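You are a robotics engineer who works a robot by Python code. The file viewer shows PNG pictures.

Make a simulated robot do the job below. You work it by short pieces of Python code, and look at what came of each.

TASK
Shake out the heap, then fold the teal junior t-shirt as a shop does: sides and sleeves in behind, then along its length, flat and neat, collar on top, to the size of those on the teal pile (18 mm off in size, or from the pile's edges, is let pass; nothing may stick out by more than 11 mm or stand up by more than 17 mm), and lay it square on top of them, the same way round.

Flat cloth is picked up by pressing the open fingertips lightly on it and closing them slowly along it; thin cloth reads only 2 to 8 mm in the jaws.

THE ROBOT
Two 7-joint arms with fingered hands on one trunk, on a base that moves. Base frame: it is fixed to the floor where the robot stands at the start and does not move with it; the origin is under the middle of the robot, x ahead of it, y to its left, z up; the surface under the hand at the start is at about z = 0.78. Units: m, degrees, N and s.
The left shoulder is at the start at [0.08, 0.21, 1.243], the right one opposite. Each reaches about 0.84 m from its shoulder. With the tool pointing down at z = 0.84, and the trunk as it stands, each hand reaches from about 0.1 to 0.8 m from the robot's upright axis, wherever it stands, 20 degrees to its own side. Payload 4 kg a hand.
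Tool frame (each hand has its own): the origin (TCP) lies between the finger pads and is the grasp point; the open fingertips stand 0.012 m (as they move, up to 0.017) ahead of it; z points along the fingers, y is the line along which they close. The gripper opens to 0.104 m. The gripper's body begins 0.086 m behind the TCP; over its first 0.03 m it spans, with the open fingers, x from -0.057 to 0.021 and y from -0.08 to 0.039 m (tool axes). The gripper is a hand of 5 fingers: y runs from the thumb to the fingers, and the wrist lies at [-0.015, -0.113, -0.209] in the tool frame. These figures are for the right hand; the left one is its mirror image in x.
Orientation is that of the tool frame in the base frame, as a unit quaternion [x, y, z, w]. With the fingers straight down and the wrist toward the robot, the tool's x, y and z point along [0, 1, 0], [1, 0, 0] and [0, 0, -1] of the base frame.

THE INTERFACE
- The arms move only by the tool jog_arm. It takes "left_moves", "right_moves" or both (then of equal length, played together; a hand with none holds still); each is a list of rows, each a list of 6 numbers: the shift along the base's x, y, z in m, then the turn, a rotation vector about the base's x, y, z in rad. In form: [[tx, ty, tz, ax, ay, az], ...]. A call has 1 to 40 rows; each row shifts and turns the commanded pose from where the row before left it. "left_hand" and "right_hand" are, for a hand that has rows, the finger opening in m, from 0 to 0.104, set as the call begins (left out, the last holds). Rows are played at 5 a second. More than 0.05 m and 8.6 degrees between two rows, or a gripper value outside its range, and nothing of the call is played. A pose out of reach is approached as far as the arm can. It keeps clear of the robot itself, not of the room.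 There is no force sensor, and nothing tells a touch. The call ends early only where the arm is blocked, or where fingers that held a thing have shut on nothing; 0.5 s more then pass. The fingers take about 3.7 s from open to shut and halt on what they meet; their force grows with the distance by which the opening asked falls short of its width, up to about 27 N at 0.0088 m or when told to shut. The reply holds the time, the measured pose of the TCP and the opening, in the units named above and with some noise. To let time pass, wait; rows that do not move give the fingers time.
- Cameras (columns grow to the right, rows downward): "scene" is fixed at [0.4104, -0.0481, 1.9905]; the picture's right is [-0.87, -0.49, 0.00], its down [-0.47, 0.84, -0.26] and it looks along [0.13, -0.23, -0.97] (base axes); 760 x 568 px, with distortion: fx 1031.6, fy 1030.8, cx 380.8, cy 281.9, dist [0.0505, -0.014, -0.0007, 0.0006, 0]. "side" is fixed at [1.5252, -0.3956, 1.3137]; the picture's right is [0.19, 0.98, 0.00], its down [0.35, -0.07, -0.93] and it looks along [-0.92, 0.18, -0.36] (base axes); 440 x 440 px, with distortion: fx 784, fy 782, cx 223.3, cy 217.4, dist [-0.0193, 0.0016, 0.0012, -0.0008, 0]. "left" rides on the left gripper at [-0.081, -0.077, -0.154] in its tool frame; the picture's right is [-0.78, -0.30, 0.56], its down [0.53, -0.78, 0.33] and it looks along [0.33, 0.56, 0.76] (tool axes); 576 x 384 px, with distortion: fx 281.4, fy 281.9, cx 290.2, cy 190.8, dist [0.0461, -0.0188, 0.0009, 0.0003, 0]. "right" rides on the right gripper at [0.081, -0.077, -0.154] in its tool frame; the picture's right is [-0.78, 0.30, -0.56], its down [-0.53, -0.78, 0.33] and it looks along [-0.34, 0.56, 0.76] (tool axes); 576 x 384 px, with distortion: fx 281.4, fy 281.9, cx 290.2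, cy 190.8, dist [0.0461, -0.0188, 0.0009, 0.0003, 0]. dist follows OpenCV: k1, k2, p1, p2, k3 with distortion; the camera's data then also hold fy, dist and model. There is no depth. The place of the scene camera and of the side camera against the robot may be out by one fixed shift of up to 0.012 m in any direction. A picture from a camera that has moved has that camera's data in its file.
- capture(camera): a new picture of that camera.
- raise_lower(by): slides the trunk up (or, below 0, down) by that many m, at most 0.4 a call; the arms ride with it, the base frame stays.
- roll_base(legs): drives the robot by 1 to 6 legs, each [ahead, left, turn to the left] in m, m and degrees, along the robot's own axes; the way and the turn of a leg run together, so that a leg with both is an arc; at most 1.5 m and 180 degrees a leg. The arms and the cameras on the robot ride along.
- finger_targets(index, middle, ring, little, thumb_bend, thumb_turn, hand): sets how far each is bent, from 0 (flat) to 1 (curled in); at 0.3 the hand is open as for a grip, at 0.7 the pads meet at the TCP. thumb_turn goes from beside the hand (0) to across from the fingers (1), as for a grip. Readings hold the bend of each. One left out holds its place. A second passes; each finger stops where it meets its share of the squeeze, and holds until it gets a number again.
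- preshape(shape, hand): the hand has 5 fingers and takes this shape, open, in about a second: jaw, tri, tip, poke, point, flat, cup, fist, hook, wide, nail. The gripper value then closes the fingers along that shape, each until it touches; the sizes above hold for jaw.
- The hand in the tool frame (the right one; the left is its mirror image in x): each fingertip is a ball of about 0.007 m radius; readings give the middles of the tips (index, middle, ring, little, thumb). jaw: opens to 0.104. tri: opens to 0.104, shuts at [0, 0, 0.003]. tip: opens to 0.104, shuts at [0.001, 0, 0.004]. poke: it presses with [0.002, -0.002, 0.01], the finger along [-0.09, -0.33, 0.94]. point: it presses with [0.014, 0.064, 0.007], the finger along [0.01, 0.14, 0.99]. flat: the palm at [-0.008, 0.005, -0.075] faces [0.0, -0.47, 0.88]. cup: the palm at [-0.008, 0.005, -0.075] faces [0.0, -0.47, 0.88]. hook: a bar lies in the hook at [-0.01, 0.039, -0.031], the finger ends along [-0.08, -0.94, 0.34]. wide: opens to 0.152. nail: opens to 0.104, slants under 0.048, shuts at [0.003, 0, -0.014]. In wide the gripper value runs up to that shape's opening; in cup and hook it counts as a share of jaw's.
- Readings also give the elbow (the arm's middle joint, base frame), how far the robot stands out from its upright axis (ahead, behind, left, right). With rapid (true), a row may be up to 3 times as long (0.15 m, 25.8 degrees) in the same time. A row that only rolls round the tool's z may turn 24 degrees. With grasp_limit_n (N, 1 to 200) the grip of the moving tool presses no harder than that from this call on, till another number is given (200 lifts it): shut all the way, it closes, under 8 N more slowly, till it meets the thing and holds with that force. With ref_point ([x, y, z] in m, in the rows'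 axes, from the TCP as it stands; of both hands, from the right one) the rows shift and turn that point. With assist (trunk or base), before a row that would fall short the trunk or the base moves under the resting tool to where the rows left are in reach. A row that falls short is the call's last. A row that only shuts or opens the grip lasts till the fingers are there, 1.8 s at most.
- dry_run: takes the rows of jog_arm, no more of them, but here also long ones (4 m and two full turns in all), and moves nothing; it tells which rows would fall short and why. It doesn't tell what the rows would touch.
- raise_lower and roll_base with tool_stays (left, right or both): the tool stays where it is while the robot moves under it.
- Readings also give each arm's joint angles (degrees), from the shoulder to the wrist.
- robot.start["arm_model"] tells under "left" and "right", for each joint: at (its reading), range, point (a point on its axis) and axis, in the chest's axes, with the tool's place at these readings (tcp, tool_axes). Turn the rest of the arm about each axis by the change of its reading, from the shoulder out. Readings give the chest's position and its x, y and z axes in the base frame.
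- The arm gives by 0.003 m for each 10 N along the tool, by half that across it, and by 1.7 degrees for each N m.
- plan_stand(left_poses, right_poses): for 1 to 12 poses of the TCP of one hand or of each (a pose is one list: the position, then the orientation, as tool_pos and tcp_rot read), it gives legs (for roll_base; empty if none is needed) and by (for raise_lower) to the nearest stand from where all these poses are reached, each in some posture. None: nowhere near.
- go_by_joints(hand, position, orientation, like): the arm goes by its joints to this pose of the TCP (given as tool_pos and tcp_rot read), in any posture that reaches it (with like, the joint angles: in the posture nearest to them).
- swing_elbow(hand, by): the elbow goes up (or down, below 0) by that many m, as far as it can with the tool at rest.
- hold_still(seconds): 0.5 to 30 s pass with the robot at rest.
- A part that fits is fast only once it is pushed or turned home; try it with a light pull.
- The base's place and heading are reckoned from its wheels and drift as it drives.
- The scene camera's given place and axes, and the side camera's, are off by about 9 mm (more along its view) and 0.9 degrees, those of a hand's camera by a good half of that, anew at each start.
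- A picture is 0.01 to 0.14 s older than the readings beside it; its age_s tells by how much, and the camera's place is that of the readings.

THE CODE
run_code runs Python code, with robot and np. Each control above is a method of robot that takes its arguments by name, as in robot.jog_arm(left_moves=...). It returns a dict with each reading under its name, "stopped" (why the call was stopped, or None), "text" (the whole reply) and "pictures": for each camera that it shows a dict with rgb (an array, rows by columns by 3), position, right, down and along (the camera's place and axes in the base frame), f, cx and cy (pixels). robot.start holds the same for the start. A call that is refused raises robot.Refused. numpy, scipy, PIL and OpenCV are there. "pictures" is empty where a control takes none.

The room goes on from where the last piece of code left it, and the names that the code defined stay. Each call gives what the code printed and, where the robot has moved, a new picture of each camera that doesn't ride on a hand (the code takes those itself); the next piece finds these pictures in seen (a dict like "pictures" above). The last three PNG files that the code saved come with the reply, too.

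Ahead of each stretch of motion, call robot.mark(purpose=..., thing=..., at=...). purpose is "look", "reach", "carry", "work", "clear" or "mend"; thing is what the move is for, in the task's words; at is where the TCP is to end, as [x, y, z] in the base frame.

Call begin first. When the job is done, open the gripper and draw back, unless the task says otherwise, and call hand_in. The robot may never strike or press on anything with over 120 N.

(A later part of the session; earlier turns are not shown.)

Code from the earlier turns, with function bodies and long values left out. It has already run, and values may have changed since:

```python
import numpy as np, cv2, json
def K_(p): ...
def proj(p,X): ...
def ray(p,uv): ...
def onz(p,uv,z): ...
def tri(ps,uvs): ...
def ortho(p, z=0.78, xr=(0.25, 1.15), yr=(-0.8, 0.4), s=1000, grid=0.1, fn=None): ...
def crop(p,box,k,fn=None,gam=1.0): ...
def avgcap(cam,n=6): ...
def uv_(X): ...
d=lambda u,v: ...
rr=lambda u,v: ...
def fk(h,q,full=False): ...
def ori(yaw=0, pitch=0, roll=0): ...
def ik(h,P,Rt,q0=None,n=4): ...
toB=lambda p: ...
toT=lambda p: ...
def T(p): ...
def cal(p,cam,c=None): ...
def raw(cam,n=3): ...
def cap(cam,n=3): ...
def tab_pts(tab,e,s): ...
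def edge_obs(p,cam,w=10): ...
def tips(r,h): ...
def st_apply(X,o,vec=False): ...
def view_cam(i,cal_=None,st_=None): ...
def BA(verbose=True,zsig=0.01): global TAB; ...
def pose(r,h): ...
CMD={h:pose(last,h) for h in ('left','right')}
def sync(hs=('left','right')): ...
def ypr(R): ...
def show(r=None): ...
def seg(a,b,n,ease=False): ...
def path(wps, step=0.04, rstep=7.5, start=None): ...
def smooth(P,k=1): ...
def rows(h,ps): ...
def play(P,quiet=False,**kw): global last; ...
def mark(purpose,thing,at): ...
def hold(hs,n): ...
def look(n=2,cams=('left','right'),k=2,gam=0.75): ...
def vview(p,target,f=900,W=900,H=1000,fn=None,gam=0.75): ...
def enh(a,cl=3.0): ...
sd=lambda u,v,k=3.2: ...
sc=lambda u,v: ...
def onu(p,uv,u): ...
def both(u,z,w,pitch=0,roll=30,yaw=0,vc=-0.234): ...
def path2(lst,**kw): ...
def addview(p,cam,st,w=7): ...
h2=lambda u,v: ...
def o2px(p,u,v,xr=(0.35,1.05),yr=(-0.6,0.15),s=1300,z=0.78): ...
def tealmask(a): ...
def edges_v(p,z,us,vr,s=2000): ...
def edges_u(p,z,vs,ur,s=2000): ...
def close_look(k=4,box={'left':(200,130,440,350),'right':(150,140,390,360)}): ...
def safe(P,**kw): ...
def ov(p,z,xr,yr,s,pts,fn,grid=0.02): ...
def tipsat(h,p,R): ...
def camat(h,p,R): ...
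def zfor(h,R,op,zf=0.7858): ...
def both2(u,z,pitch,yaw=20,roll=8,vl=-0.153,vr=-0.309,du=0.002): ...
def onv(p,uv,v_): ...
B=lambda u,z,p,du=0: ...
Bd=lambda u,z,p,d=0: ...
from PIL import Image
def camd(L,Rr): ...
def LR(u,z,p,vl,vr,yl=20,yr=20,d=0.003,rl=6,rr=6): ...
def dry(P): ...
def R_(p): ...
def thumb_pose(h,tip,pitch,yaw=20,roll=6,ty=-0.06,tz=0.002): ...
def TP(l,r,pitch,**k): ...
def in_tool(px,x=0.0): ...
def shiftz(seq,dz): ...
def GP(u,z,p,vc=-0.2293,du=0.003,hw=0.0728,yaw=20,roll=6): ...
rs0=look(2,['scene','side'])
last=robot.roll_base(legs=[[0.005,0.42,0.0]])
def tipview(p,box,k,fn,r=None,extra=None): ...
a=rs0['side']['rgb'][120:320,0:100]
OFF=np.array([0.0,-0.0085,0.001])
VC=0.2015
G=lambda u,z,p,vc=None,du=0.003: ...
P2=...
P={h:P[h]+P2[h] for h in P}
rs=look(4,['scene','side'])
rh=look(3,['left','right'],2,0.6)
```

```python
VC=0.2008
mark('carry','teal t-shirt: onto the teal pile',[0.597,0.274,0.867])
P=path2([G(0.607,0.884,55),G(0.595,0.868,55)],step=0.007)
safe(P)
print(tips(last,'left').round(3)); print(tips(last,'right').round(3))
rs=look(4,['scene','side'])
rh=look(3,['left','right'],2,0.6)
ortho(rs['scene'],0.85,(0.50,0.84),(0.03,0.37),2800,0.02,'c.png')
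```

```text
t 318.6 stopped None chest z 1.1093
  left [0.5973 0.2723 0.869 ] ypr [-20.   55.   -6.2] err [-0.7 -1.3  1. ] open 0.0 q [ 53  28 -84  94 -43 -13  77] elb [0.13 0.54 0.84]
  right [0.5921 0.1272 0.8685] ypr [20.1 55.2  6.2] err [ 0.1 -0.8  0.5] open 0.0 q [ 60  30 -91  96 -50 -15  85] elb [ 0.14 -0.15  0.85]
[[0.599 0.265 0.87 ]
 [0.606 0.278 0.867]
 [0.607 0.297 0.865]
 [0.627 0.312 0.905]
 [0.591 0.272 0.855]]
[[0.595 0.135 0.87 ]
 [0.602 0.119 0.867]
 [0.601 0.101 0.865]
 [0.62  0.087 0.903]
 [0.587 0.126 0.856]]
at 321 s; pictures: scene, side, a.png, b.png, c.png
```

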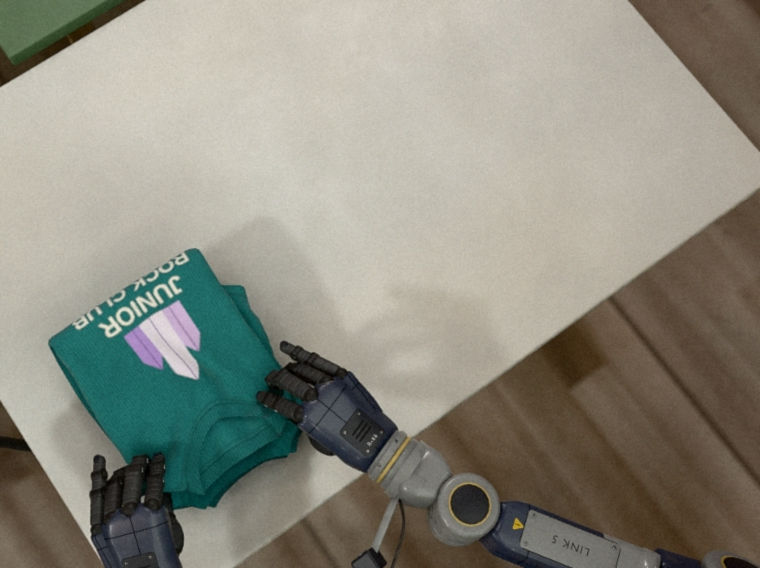

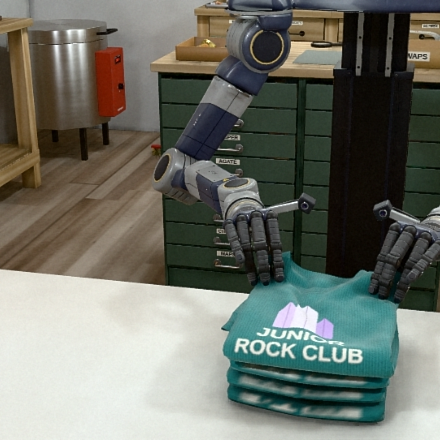

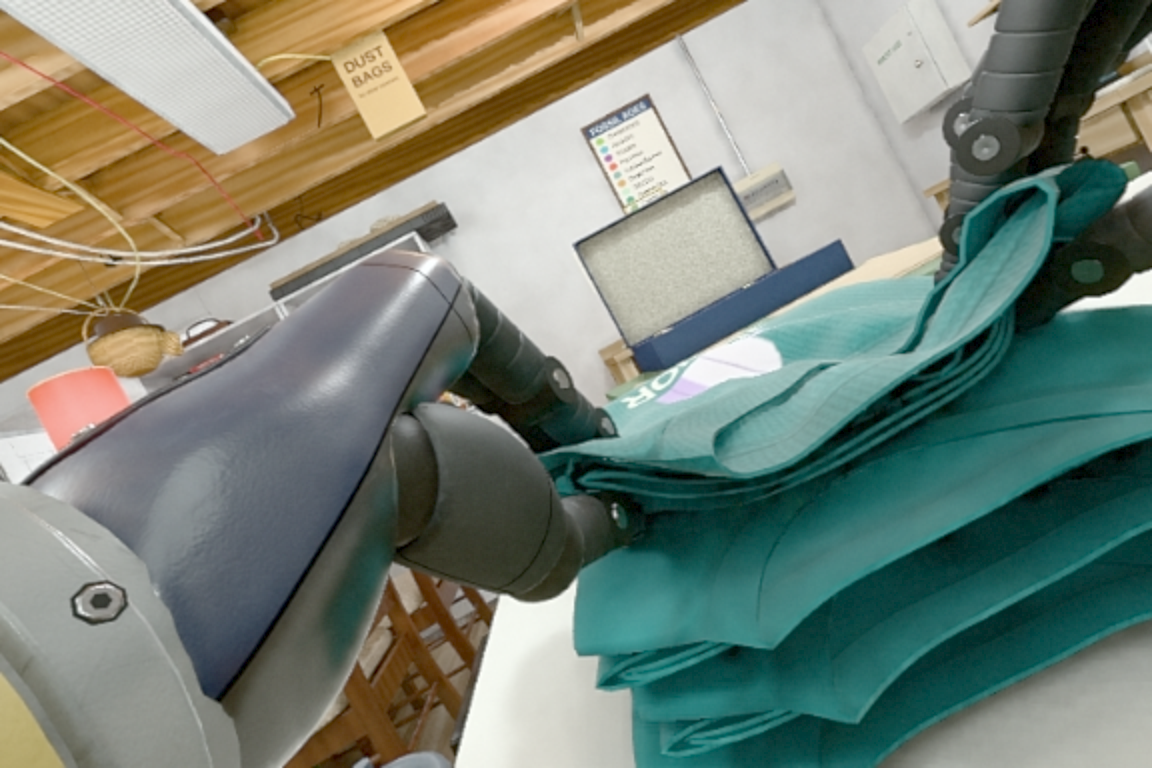

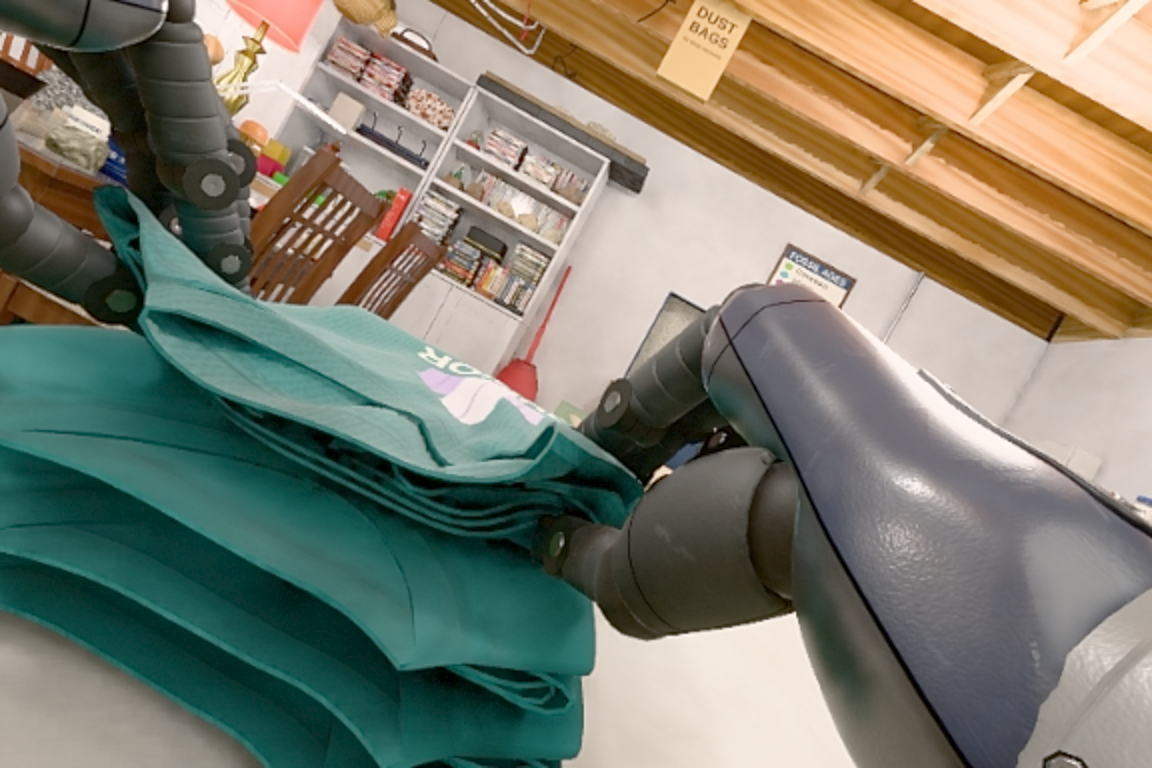

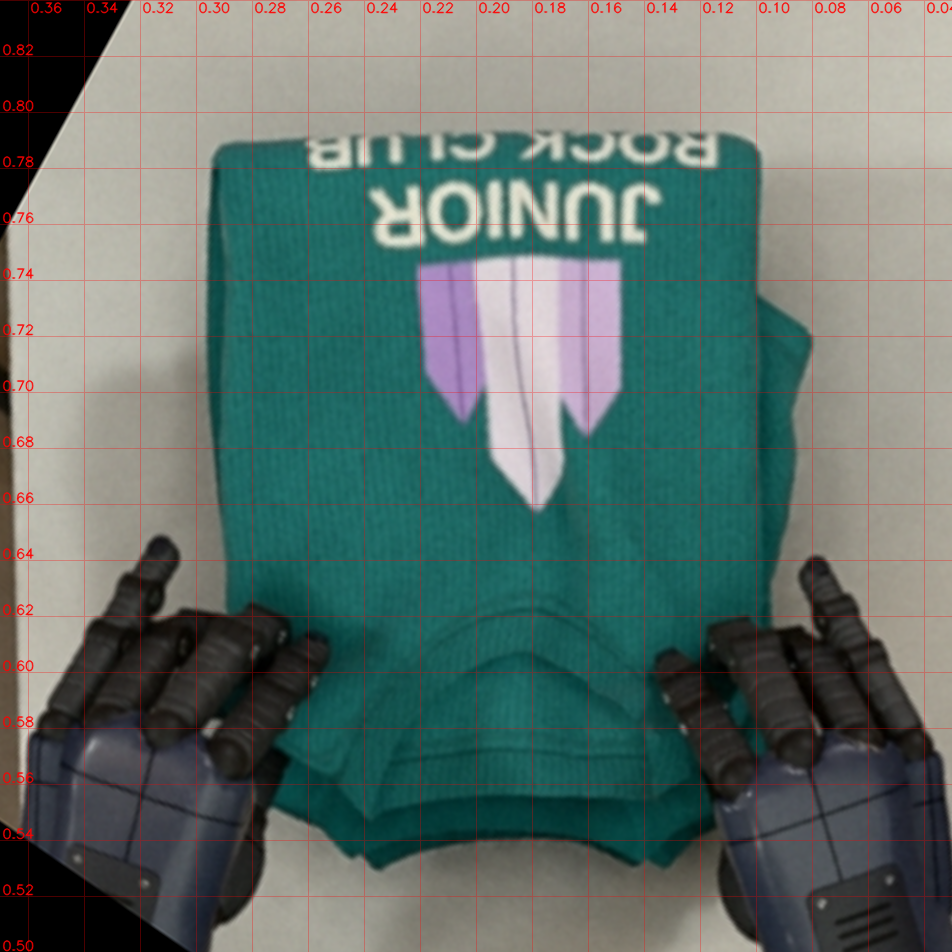

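```python
mark('carry','teal t-shirt: square on the teal pile',[0.588,0.274,0.868])
P=path2([G(0.5835,0.868,55,du=0.0045)],step=0.005)
safe(P)
rs=look(4,['scene','side'])
ortho(rs['scene'],0.855,(0.50,0.84),(0.03,0.37),2800,0.02,'c.png')
```

```text
t 322.4 stopped None chest z 1.1093
  left [0.5881 0.2729 0.868 ] ypr [-19.9  54.8  -6.2] err [ 0.1 -0.7  0. ] open 0.0 q [ 56  27 -87  96 -43 -13  76] elb [0.13 0.54 0.84]
  right [0.5787 0.1273 0.8684] ypr [20.3 55.2  6.2] err [-0.3 -0.7  0.4] open 0.0 q [ 64  29 -95  99 -50 -16  84] elb [ 0.12 -0.15  0.85]
at 327 s; pictures: scene, side, a.png, b.png, c.png
```

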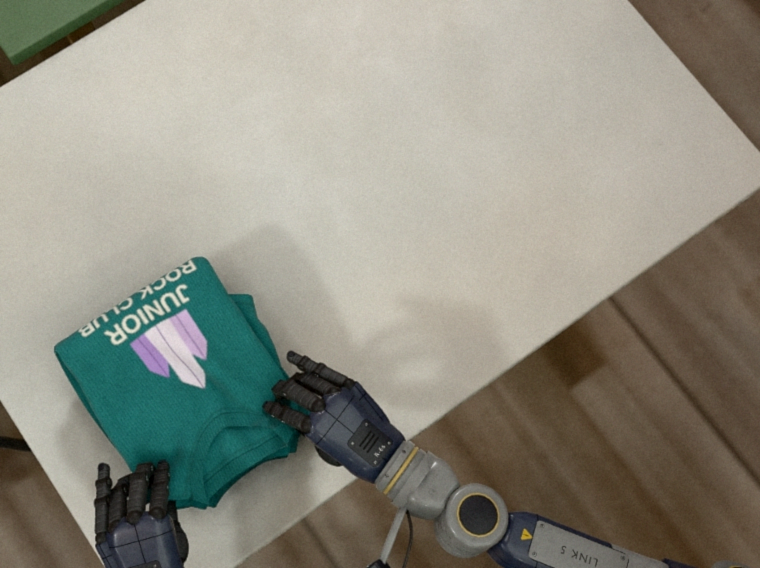

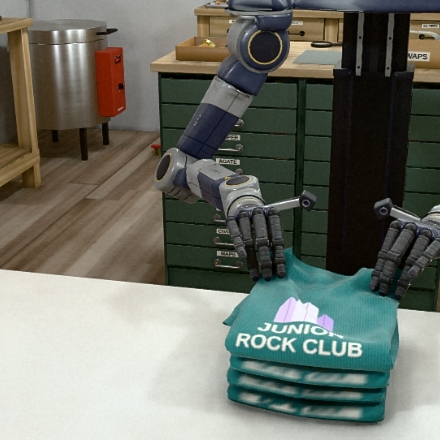

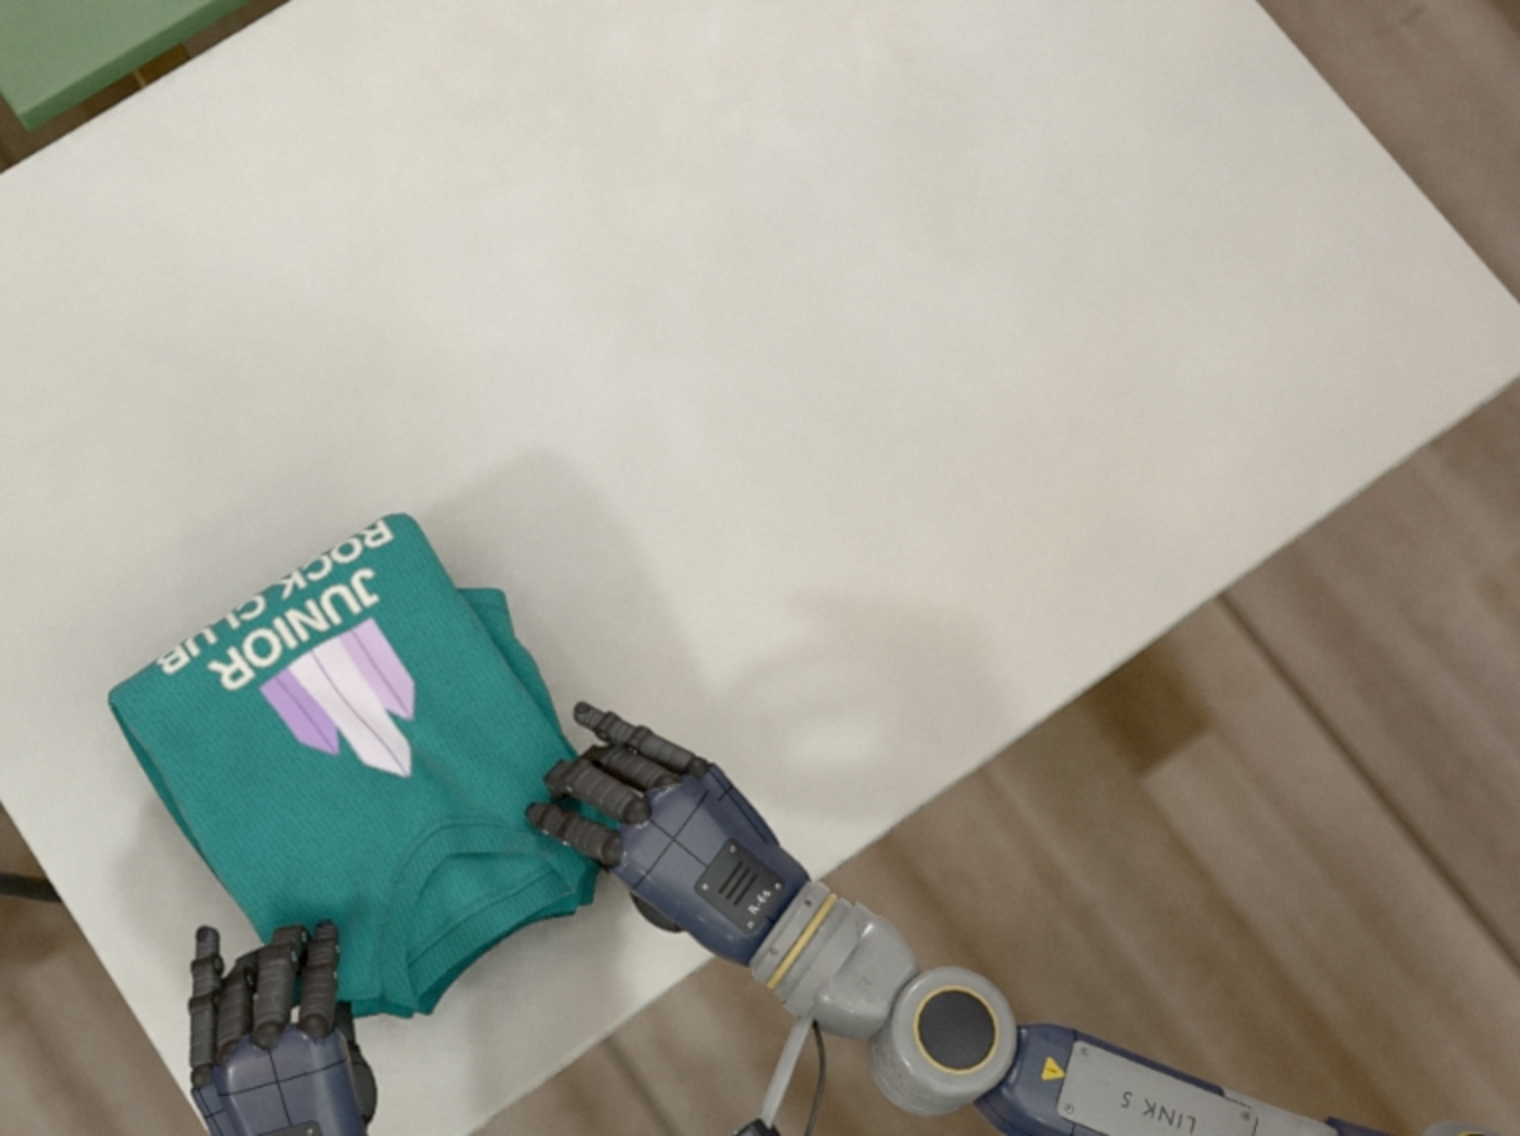

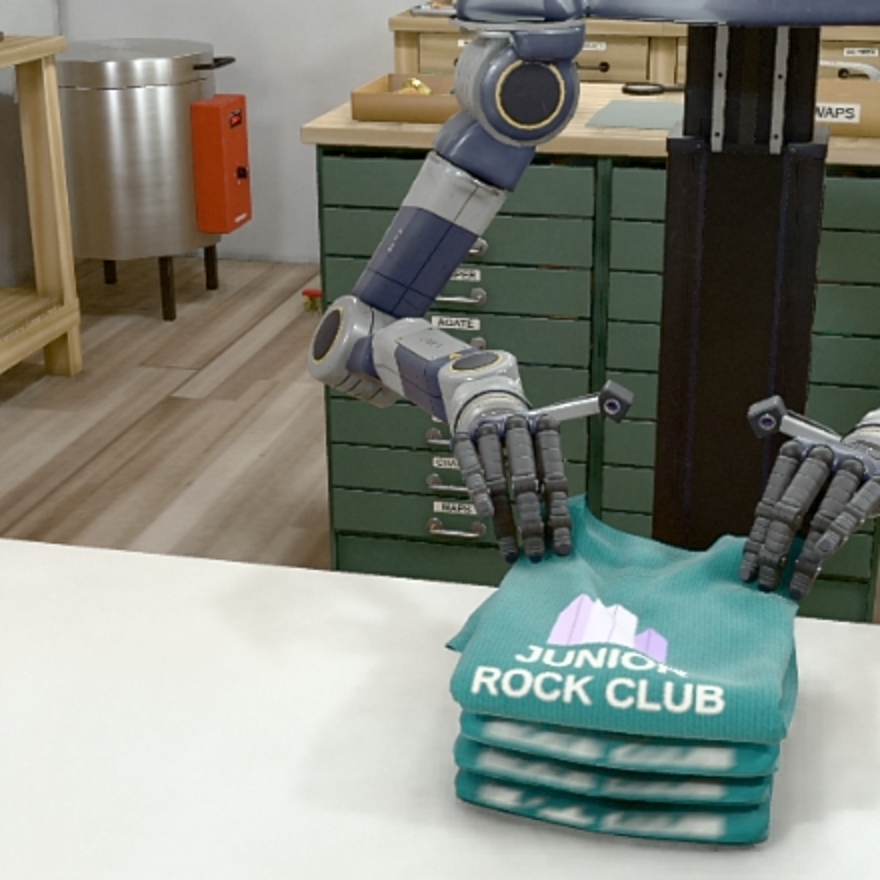

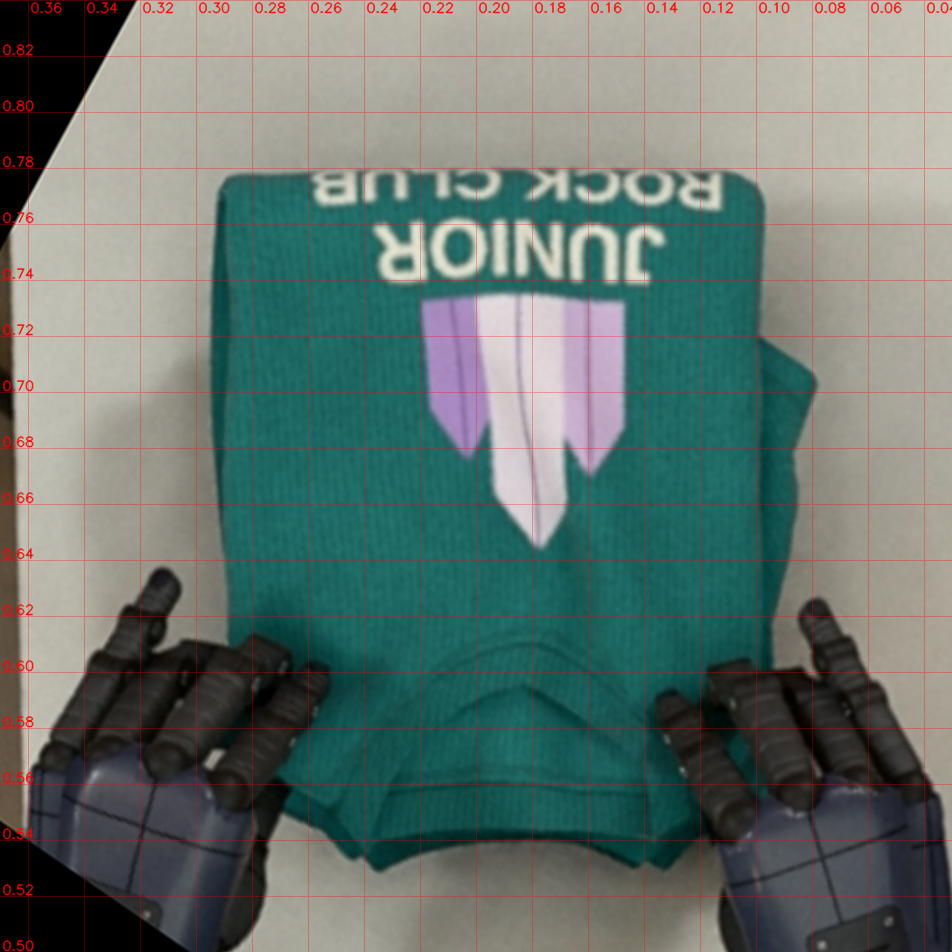

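```python
mark('clear','teal t-shirt: let go on the pile',[0.51,0.274,0.878])
PA=path2([G(0.5835,0.875,55,du=0.0045)],step=0.0012)
wp=[G(0.55,0.876,55,du=0.0045),G(0.52,0.876,55,du=0.0045),G(0.505,0.88,55,du=0.0045)]
PB=path({'left':[s[0] for s in wp],'right':[s[1] for s in wp]},step=0.009,start={'left':PA['left'][-1],'right':PA['right'][-1]})
P={h:PA[h]+PB[h] for h in PA}
print(len(PA['left']),len(P['left']))
safe(P,left_hand=0.04,right_hand=0.04)
print(tips(last,'left').round(3)); print(tips(last,'right').round(3))
rs=look(4,['scene','side'])
rh=look(3,['left','right'],2,0.6)
ortho(rs['scene'],0.855,(0.50,0.84),(0.03,0.37),2800,0.02,'c.png')
```

```text
6 16
t 332.1 stopped None chest z 1.1094
  left [0.5091 0.2719 0.8804] ypr [-19.9  54.8  -6.2] err [-0.4 -1.7  0.4] open 0.0406 q [  86   25 -116  112  -45  -18   72] elb [0.06 0.55 0.84]
  right [0.4996 0.1273 0.88  ] ypr [20.2 55.   6.2] err [-0.9 -0.7  0. ] open 0.0401 q [  89   30 -122  114  -55  -21   85] elb [ 0.06 -0.17  0.86]
[[0.526 0.262 0.901]
 [0.531 0.277 0.899]
 [0.533 0.295 0.9  ]
 [0.532 0.313 0.907]
 [0.495 0.274 0.856]]
[[0.515 0.137 0.9  ]
 [0.521 0.121 0.898]
 [0.524 0.105 0.899]
 [0.523 0.086 0.907]
 [0.486 0.125 0.855]]
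at 332 s; pictures: scene, side, a.png, b.png, c.png
```

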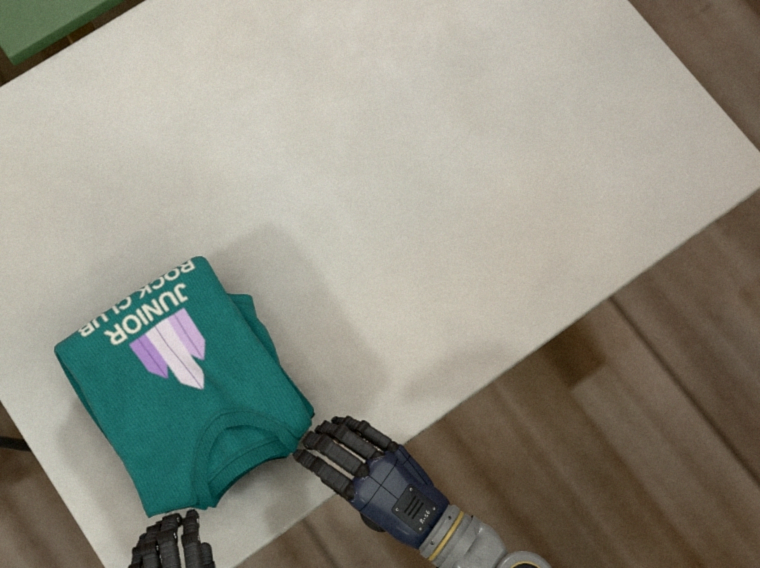

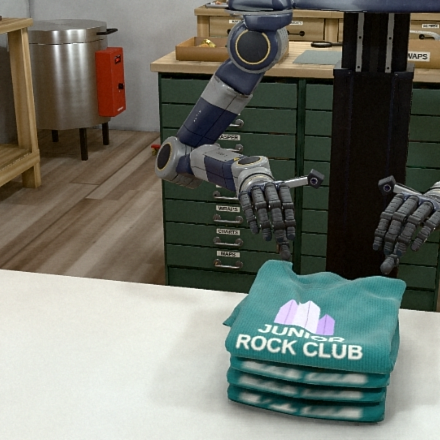

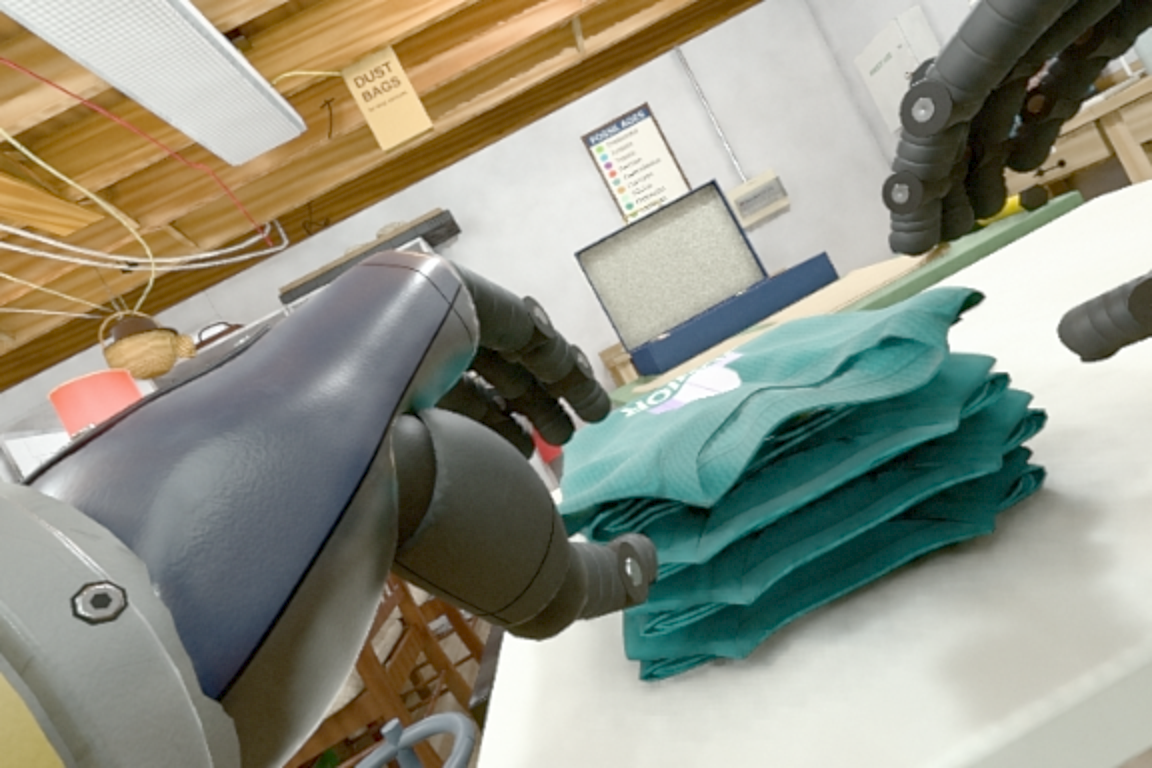

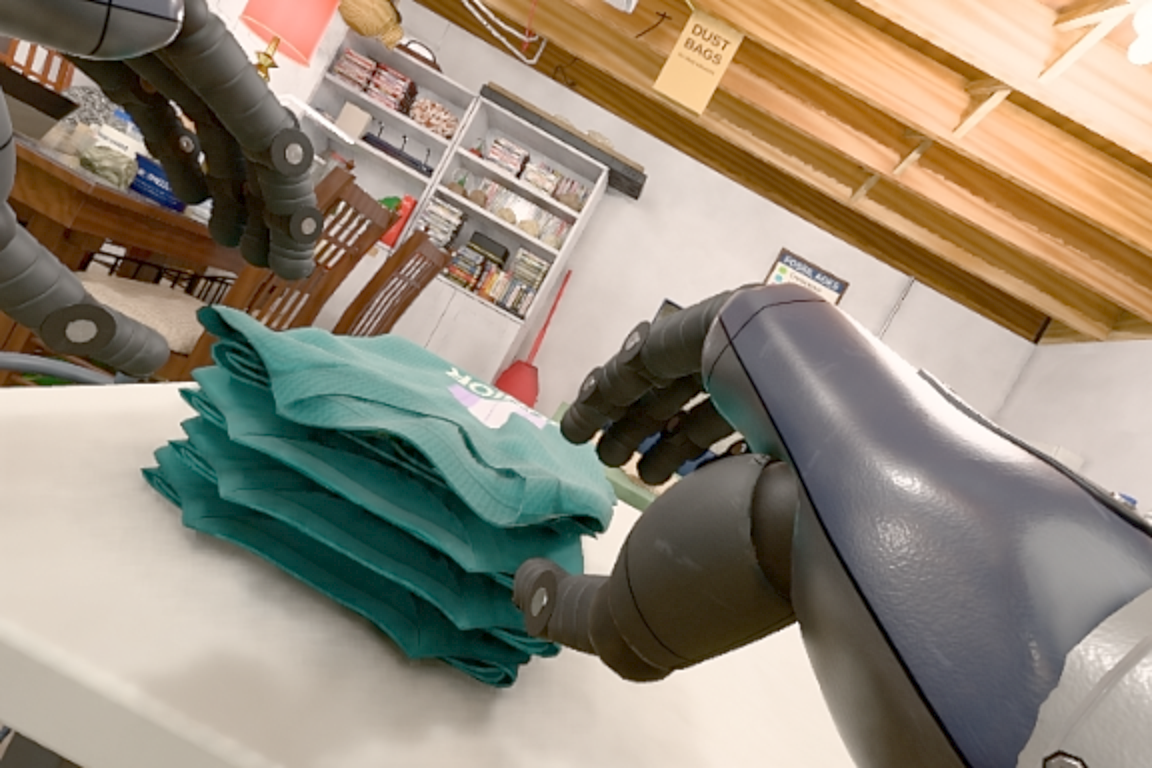

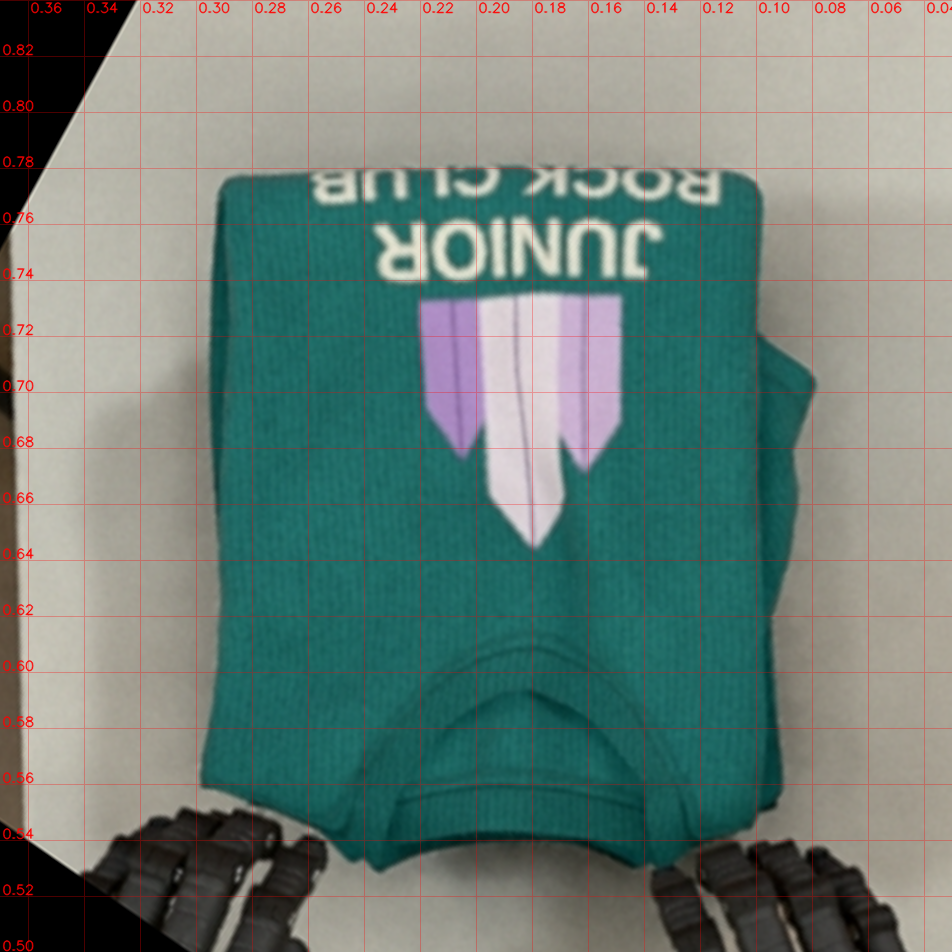

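```python
rs=look(8,['scene','side'])
rh=look(6,['left','right'],2,0.6)
def W(p):
    q=dict(p); q['position']=np.array(p['position'])+OFF; return q
HL,HR=W(rh['left']),W(rh['right'])
crop(rs['side'],(200,240,420,430),5,'a.png',0.7)
crop(rh['left'],(270,125,540,350),4,'b.png',0.55)
crop(rh['right'],(60,140,330,355),4,'c.png',0.55)
```

```text
at 332 s; pictures: a.png, b.png, c.png
```

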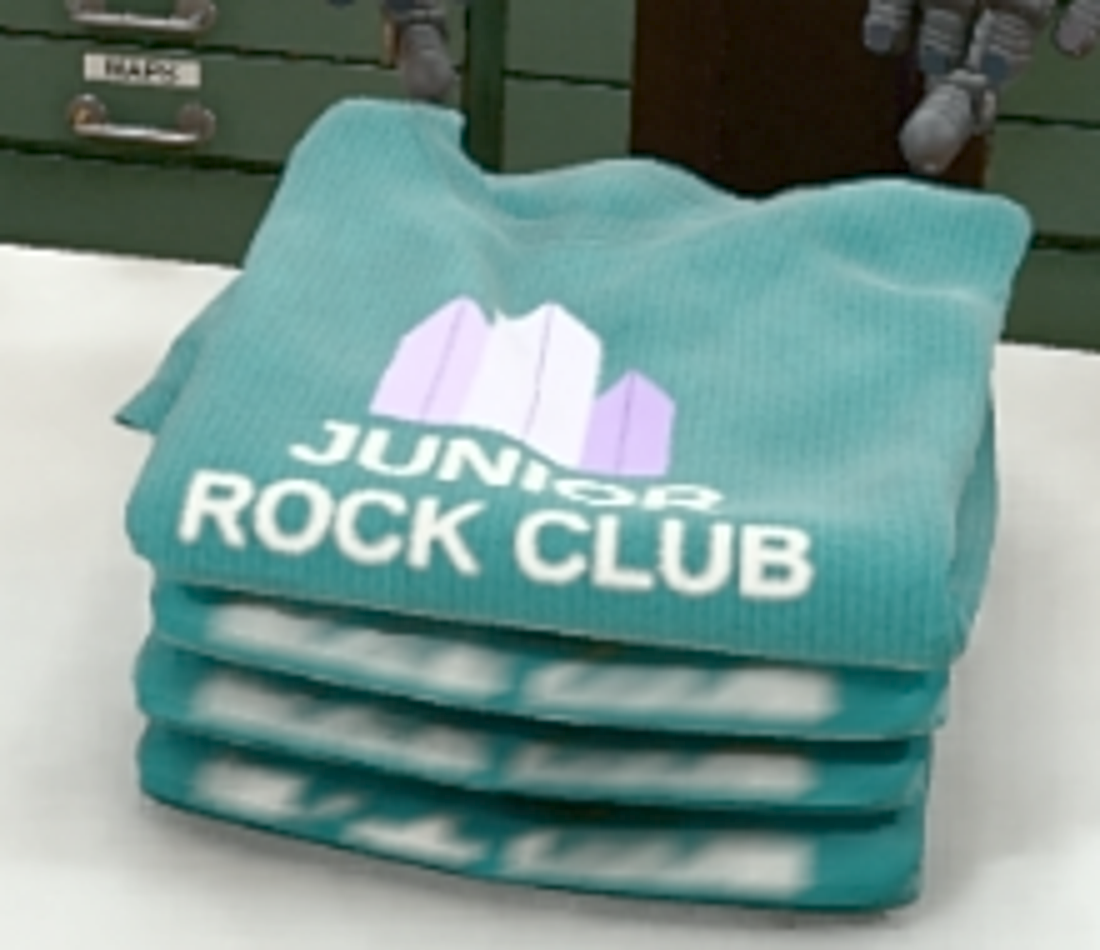

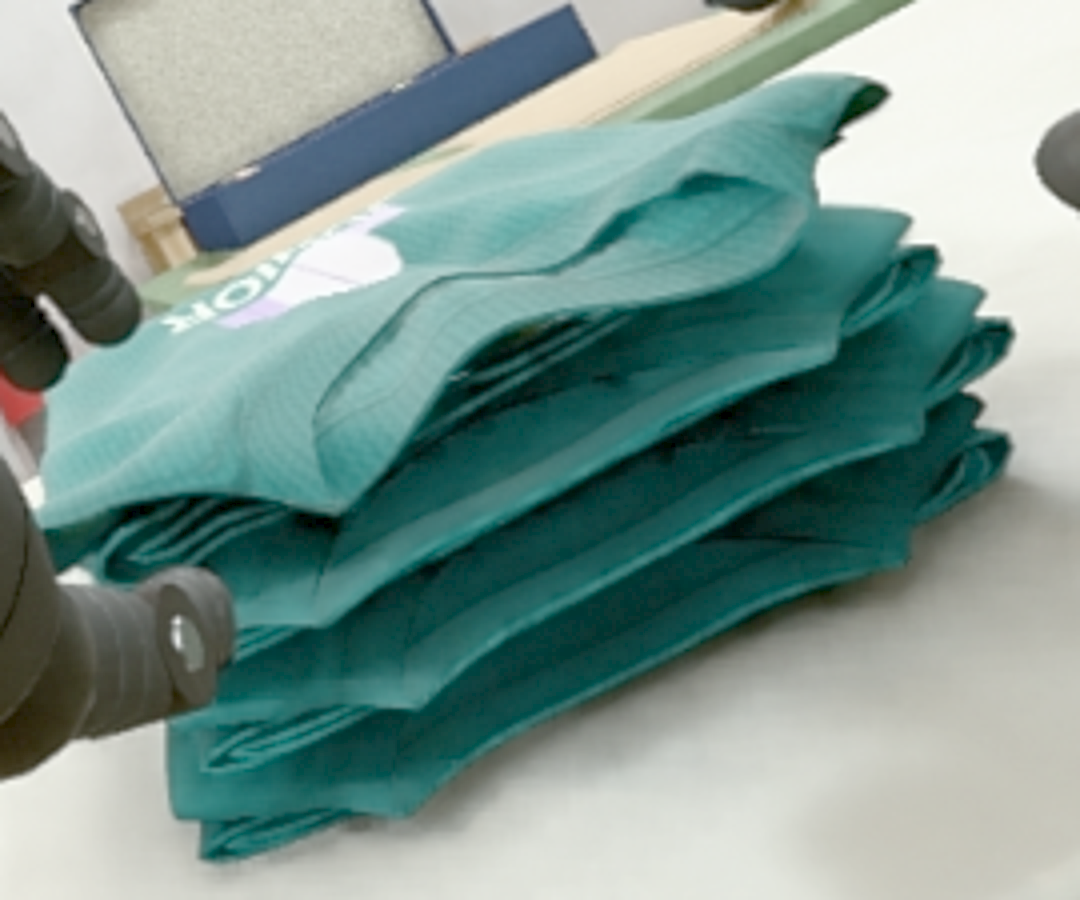

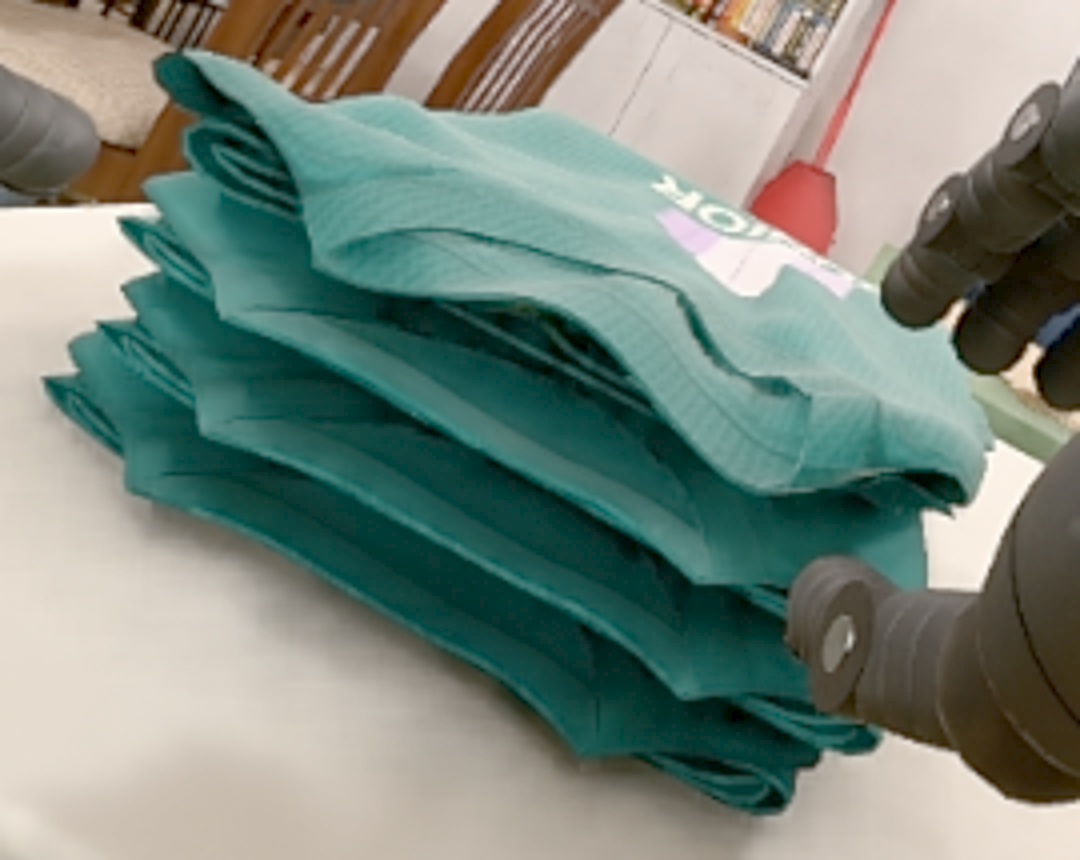

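```python
sd=lambda x,y:(200+(x+.5)/5-.5,240+(y+.5)/5-.5)
lc=lambda x,y:(270+(x+.5)/4-.5,125+(y+.5)/4-.5)
rc=lambda x,y:(60+(x+.5)/4-.5,140+(y+.5)/4-.5)
def sc(u,v,z=0.855): return tuple(np.array(proj(rs['scene'],np.array([u,v,z]))).reshape(-1))
O=lambda x,y:(0.84-y/2800,0.37-x/2800)
def T2(nm,cams,pxs):
    X,e=tri(cams,pxs); print(nm,np.round(X,3),np.round(e,4))
S,D=rs['scene'],rs['side']
T2('cuff corner',[S,D],[sc(*O(816,382)),sd(114,418)])
T2('cuff entry',[S,D],[sc(*O(760,335)),sd(157,432)])
T2('crystal apex',[S,D],[sc(*O(535,549)),sd(550,303)])
T2('crystal R tip',[S,D],[sc(*O(586,473)),sd(463,296)])
T2('crystal L tip',[S,D],[sc(*O(463,459)),sd(633,370)])
T2('crystal base R',[S,D],[sc(*O(621,296)),sd(370,412)])
T2('crystal base L',[S,D],[sc(*O(419,301)),sd(667,472)])
T2('B top',[S,D],[sc(*O(330,204)),sd(790,528)])
T2('R top',[S,D],[sc(*O(705,204)),sd(205,475)])
T2('R shoulder corner',[HL,HR],[lc(885,92),rc(965,503)])
T2('R shoulder top',[S,D],[sc(*O(735,828)),sd(350,100)])
T2('L shoulder corner',[S,HR],[sc(*O(203,785)),rc(157,65)])
T2('L shoulder corner b',[D,HR],[sd(1028,210),rc(160,57)])
T2('L neck',[HL,HR],[lc(317,425),rc(315,262)])
T2('pile L neck',[HL,HR],[lc(320,625),rc(218,315)])
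T2('pile R neck',[HL,HR],[lc(835,355),rc(700,582)])
T2('pile R sh',[HL,HR],[lc(910,218),rc(925,585)])
T2('pile L sh',[S,HR],[sc(0.563,0.289,0.836),rc(145,185)])
```

```text
cuff corner [0.705 0.078 0.85 ] [0.0001 0.0001]
cuff entry [0.721 0.096 0.856] [0.0026 0.0026]
crystal apex [0.642 0.179 0.863] [0.0003 0.0003]
crystal R tip [0.666 0.16  0.875] [0. 0.]
crystal L tip [0.674 0.205 0.863] [0.0004 0.0004]
crystal base R [0.729 0.148 0.873] [0.0001 0.0001]
crystal base L [0.729 0.22  0.866] [0.0002 0.0002]
B top [0.761 0.251 0.873] [0.0005 0.0005]
R top [0.762 0.117 0.87 ] [0.0016 0.0016]
R shoulder corner [0.544 0.1   0.867] [0.0002 0.0002]
R shoulder top [0.542 0.107 0.87 ] [0.0005 0.0005]
L shoulder corner [0.559 0.296 0.863] [0.0005 0.0005]
L shoulder corner b [0.56  0.297 0.865] [0.0008 0.0008]
L neck [0.523 0.229 0.86 ] [0.0067 0.0067]
pile L neck [0.535 0.246 0.831] [0.0003 0.0003]
pile R neck [0.533 0.139 0.831] [0.0005 0.0005]
pile R sh [0.56  0.096 0.84 ] [0.003 0.003]
pile L sh [0.563 0.288 0.838] [0.0004 0.0004]
at 332 s; pictures: none, as the robot has not moved
```

```python
def frame(a,b):
    a=np.array(a,float);a/=np.linalg.norm(a);b=np.array(b,float);b=b-a*(a@b);b/=np.linalg.norm(b);return np.c_[a,b,np.cross(a,b)]
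FP=np.array([-0.09,-0.33,0.94]); FP/=np.linalg.norm(FP)
TIP=np.array([0.002,-0.002,0.01])-0.007*FP
def poke_pose(tip_true,phi=10,tau=12):
    ph,ta=np.radians(phi),np.radians(tau)
    fT=np.array([np.sin(ph)*np.cos(ta),np.cos(ph)*np.cos(ta),-np.sin(ta)])
    R=frame(fT,[0,0,1])@frame(FP,[1,0,0]).T
    return (np.array(tip_true)-OFF-R@TIP,R)
pp=poke_pose([0.695,0.045,0.858])
print(np.round(pp[0],3)); print(np.round(pp[1],2))
print('wrist',np.round(pp[0]+pp[1]@np.array([-0.015,-0.113,-0.209]),3),'cam',np.round(camat('right',*pp),3))
from scipy.spatial.transform import Rotation as Rot, Slerp
sl=Slerp([0,1],Rot.from_matrix([CMD['right'][1],pp[1]]))
print('turn',np.degrees((Rot.from_matrix(pp[1])*Rot.from_matrix(CMD['right'][1]).inv()).magnitude()))
wps=[(np.array([0.51,0.07,0.895]),sl(0.2).as_matrix()),(np.array([0.57,0.03,0.90]),sl(0.55).as_matrix()),(np.array([0.65,0.03,0.88]),sl(0.88).as_matrix()),pp]
P=path({'right':wps+[poke_pose([0.70,0.12,0.853])]},step=0.03,rstep=7)
print(len(P['right']),dry(P)[:500])
for p_,R in P['right']:
    cs=np.array([[x,y,z] for x in (-0.058,0.024) for y in (-0.055,0.041) for z in (-0.129,-0.01)])
    w=p_+R@np.array([-0.015,-0.113,-0.209])
    print(np.round(p_,3),'low',round((p_+cs@R.T)[:,2].min(),3),'wrist',np.round(w,3),'cam',np.round(camat('right',p_,R),3))
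```

```text
[0.693 0.05  0.855]
[[ 0.02  0.87  0.49]
 [ 0.12 -0.49  0.87]
 [ 0.99  0.04 -0.11]]
wrist [ 0.492 -0.077  0.859] cam [ 0.552 -0.036  0.949]
turn 78.48942767542817
16 every row is in reach
right fingertips at the last pose, as now bent (base frame): [[0.704, -0.201, 0.857], [0.703, -0.203, 0.84], [0.698, -0.206, 0.824], [0.689, -0.217, 0.81], [0.671, -0.158, 0.849]]
[0.504 0.109 0.885] low 0.835 wrist [0.289 0.009 0.911] cam [0.318 0.12  0.927]
[0.507 0.089 0.89 ] low 0.837 wrist [ 0.294 -0.013  0.916] cam [0.323 0.097 0.94 ]
[0.51  0.07  0.895] low 0.838 wrist [ 0.298 -0.035  0.92 ] cam [0.329 0.072 0.952]
[0.525 0.06  0.896] low 0.835 wrist [ 0.315 -0.048  0.921] cam [0.347 0.055 0.963]
[0.54  0.05  0.898] low 0.834 wrist [ 0.331 -0.062  0.921] cam [0.365 0.037 0.972]
[0.555 0.04  0.899] low 0.833 wrist [ 0.348 -0.075  0.92 ] cam [0.384 0.018 0.98 ]
[0.57 0.03 0.9 ] low 0.833 wrist [ 0.364 -0.088  0.92 ] cam [ 0.404 -0.002  0.987]
[0.59  0.03  0.895] low 0.827 wrist [ 0.385 -0.09   0.912] cam [ 0.428 -0.011  0.986]
[0.61 0.03 0.89] low 0.823 wrist [ 0.406 -0.092  0.905] cam [ 0.453 -0.021  0.984]
[0.63  0.03  0.885] low 0.819 wrist [ 0.427 -0.094  0.897] cam [ 0.477 -0.031  0.981]
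[0.65 0.03 0.88] low 0.817 wrist [ 0.448 -0.096  0.889] cam [ 0.502 -0.041  0.976]
[0.672 0.04  0.867] low 0.806 wrist [ 0.47  -0.086  0.874] cam [ 0.527 -0.039  0.963]
[0.693 0.05  0.855] low 0.796 wrist [ 0.492 -0.077  0.859] cam [ 0.552 -0.036  0.949]
[0.695 0.075 0.853] low 0.794 wrist [ 0.494 -0.052  0.857] cam [ 0.554 -0.011  0.948]
[0.696 0.1   0.851] low 0.793 wrist [ 0.495 -0.027  0.856] cam [0.556 0.014 0.946]
[0.698 0.125 0.85 ] low 0.791 wrist [ 0.497 -0.002  0.854] cam [0.557 0.039 0.944]
at 332 s; pictures: scene, side
```

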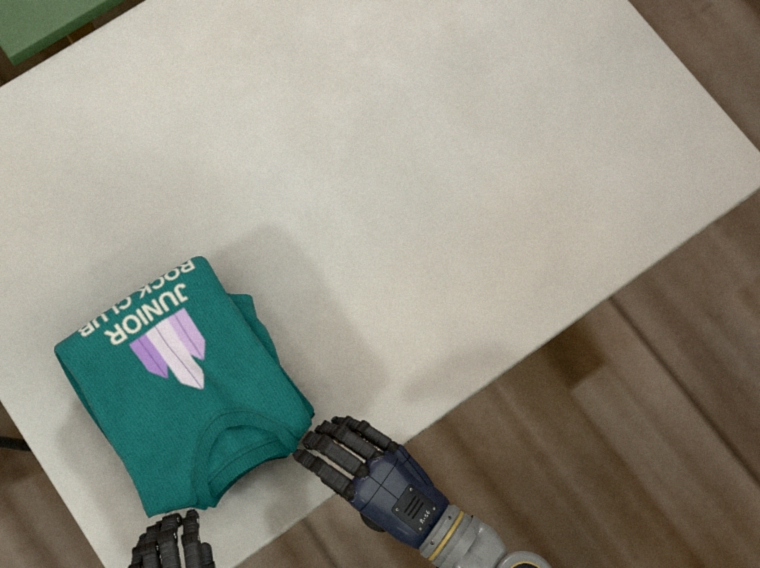

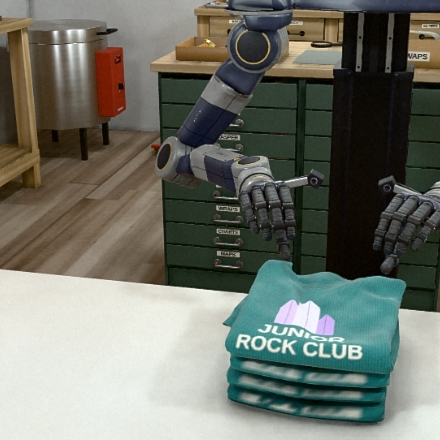

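```python
pp=poke_pose([0.695,0.04,0.860],10,15)
sl=Slerp([0,1],Rot.from_matrix([CMD['right'][1],pp[1]]))
mark('reach','teal t-shirt: tuck in the sleeve corner',pp[0].tolist())
last=robot.preshape(shape='poke',hand='right')
print(last['right_fingertips'],last['right_bend'])
wps=[(np.array([0.51,0.07,0.895]),sl(0.2).as_matrix()),(np.array([0.57,0.025,0.90]),sl(0.55).as_matrix()),(np.array([0.65,0.025,0.88]),sl(0.88).as_matrix()),pp]
P=path({'right':wps},step=0.03,rstep=7)
safe(P)
print(np.round(tips(last,'right')+OFF,3))
rs=look(4,['scene','side'])
rh=look(6,['right'],2,0.6)
tipview(rs['scene'],(150,200,370,420),4,'b.png')
crop(rh['right'],(130,120,400,340),4,'c.png',0.55)
```

```text
[[0.0018, 0.0064, 0.0053], [-0.0082, -0.0031, -0.0462], [-0.025, -0.0074, -0.0516], [-0.0392, -0.0088, -0.0544], [0.0088, -0.0005, -0.0392]] [0.68, 0.92, 0.92, 0.92, 1.0, 0.97]
t 336.9 stopped None chest z 1.1094
  left [0.5086 0.2725 0.881 ] ypr [-20.   54.9  -6.2] err [-0.9 -1.1  1. ] open 0.0406 q [  86   26 -117  112  -45  -18   72] elb [0.06 0.55 0.84]
  right [0.6923 0.0435 0.8571] ypr [-10.4  19.2  80.3] err [-0.7 -1.7  0.2] open 0.0 q [ 49  49 -82  66   6   7 125] elb [ 0.21 -0.19  0.91]
[[ 0.694  0.038  0.859]
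 [ 0.667 -0.005  0.857]
 [ 0.658 -0.012  0.842]
 [ 0.654 -0.02   0.831]
 [ 0.669  0.002  0.87 ]]
at 337 s; pictures: scene, side, a.png, b.png, c.png
```

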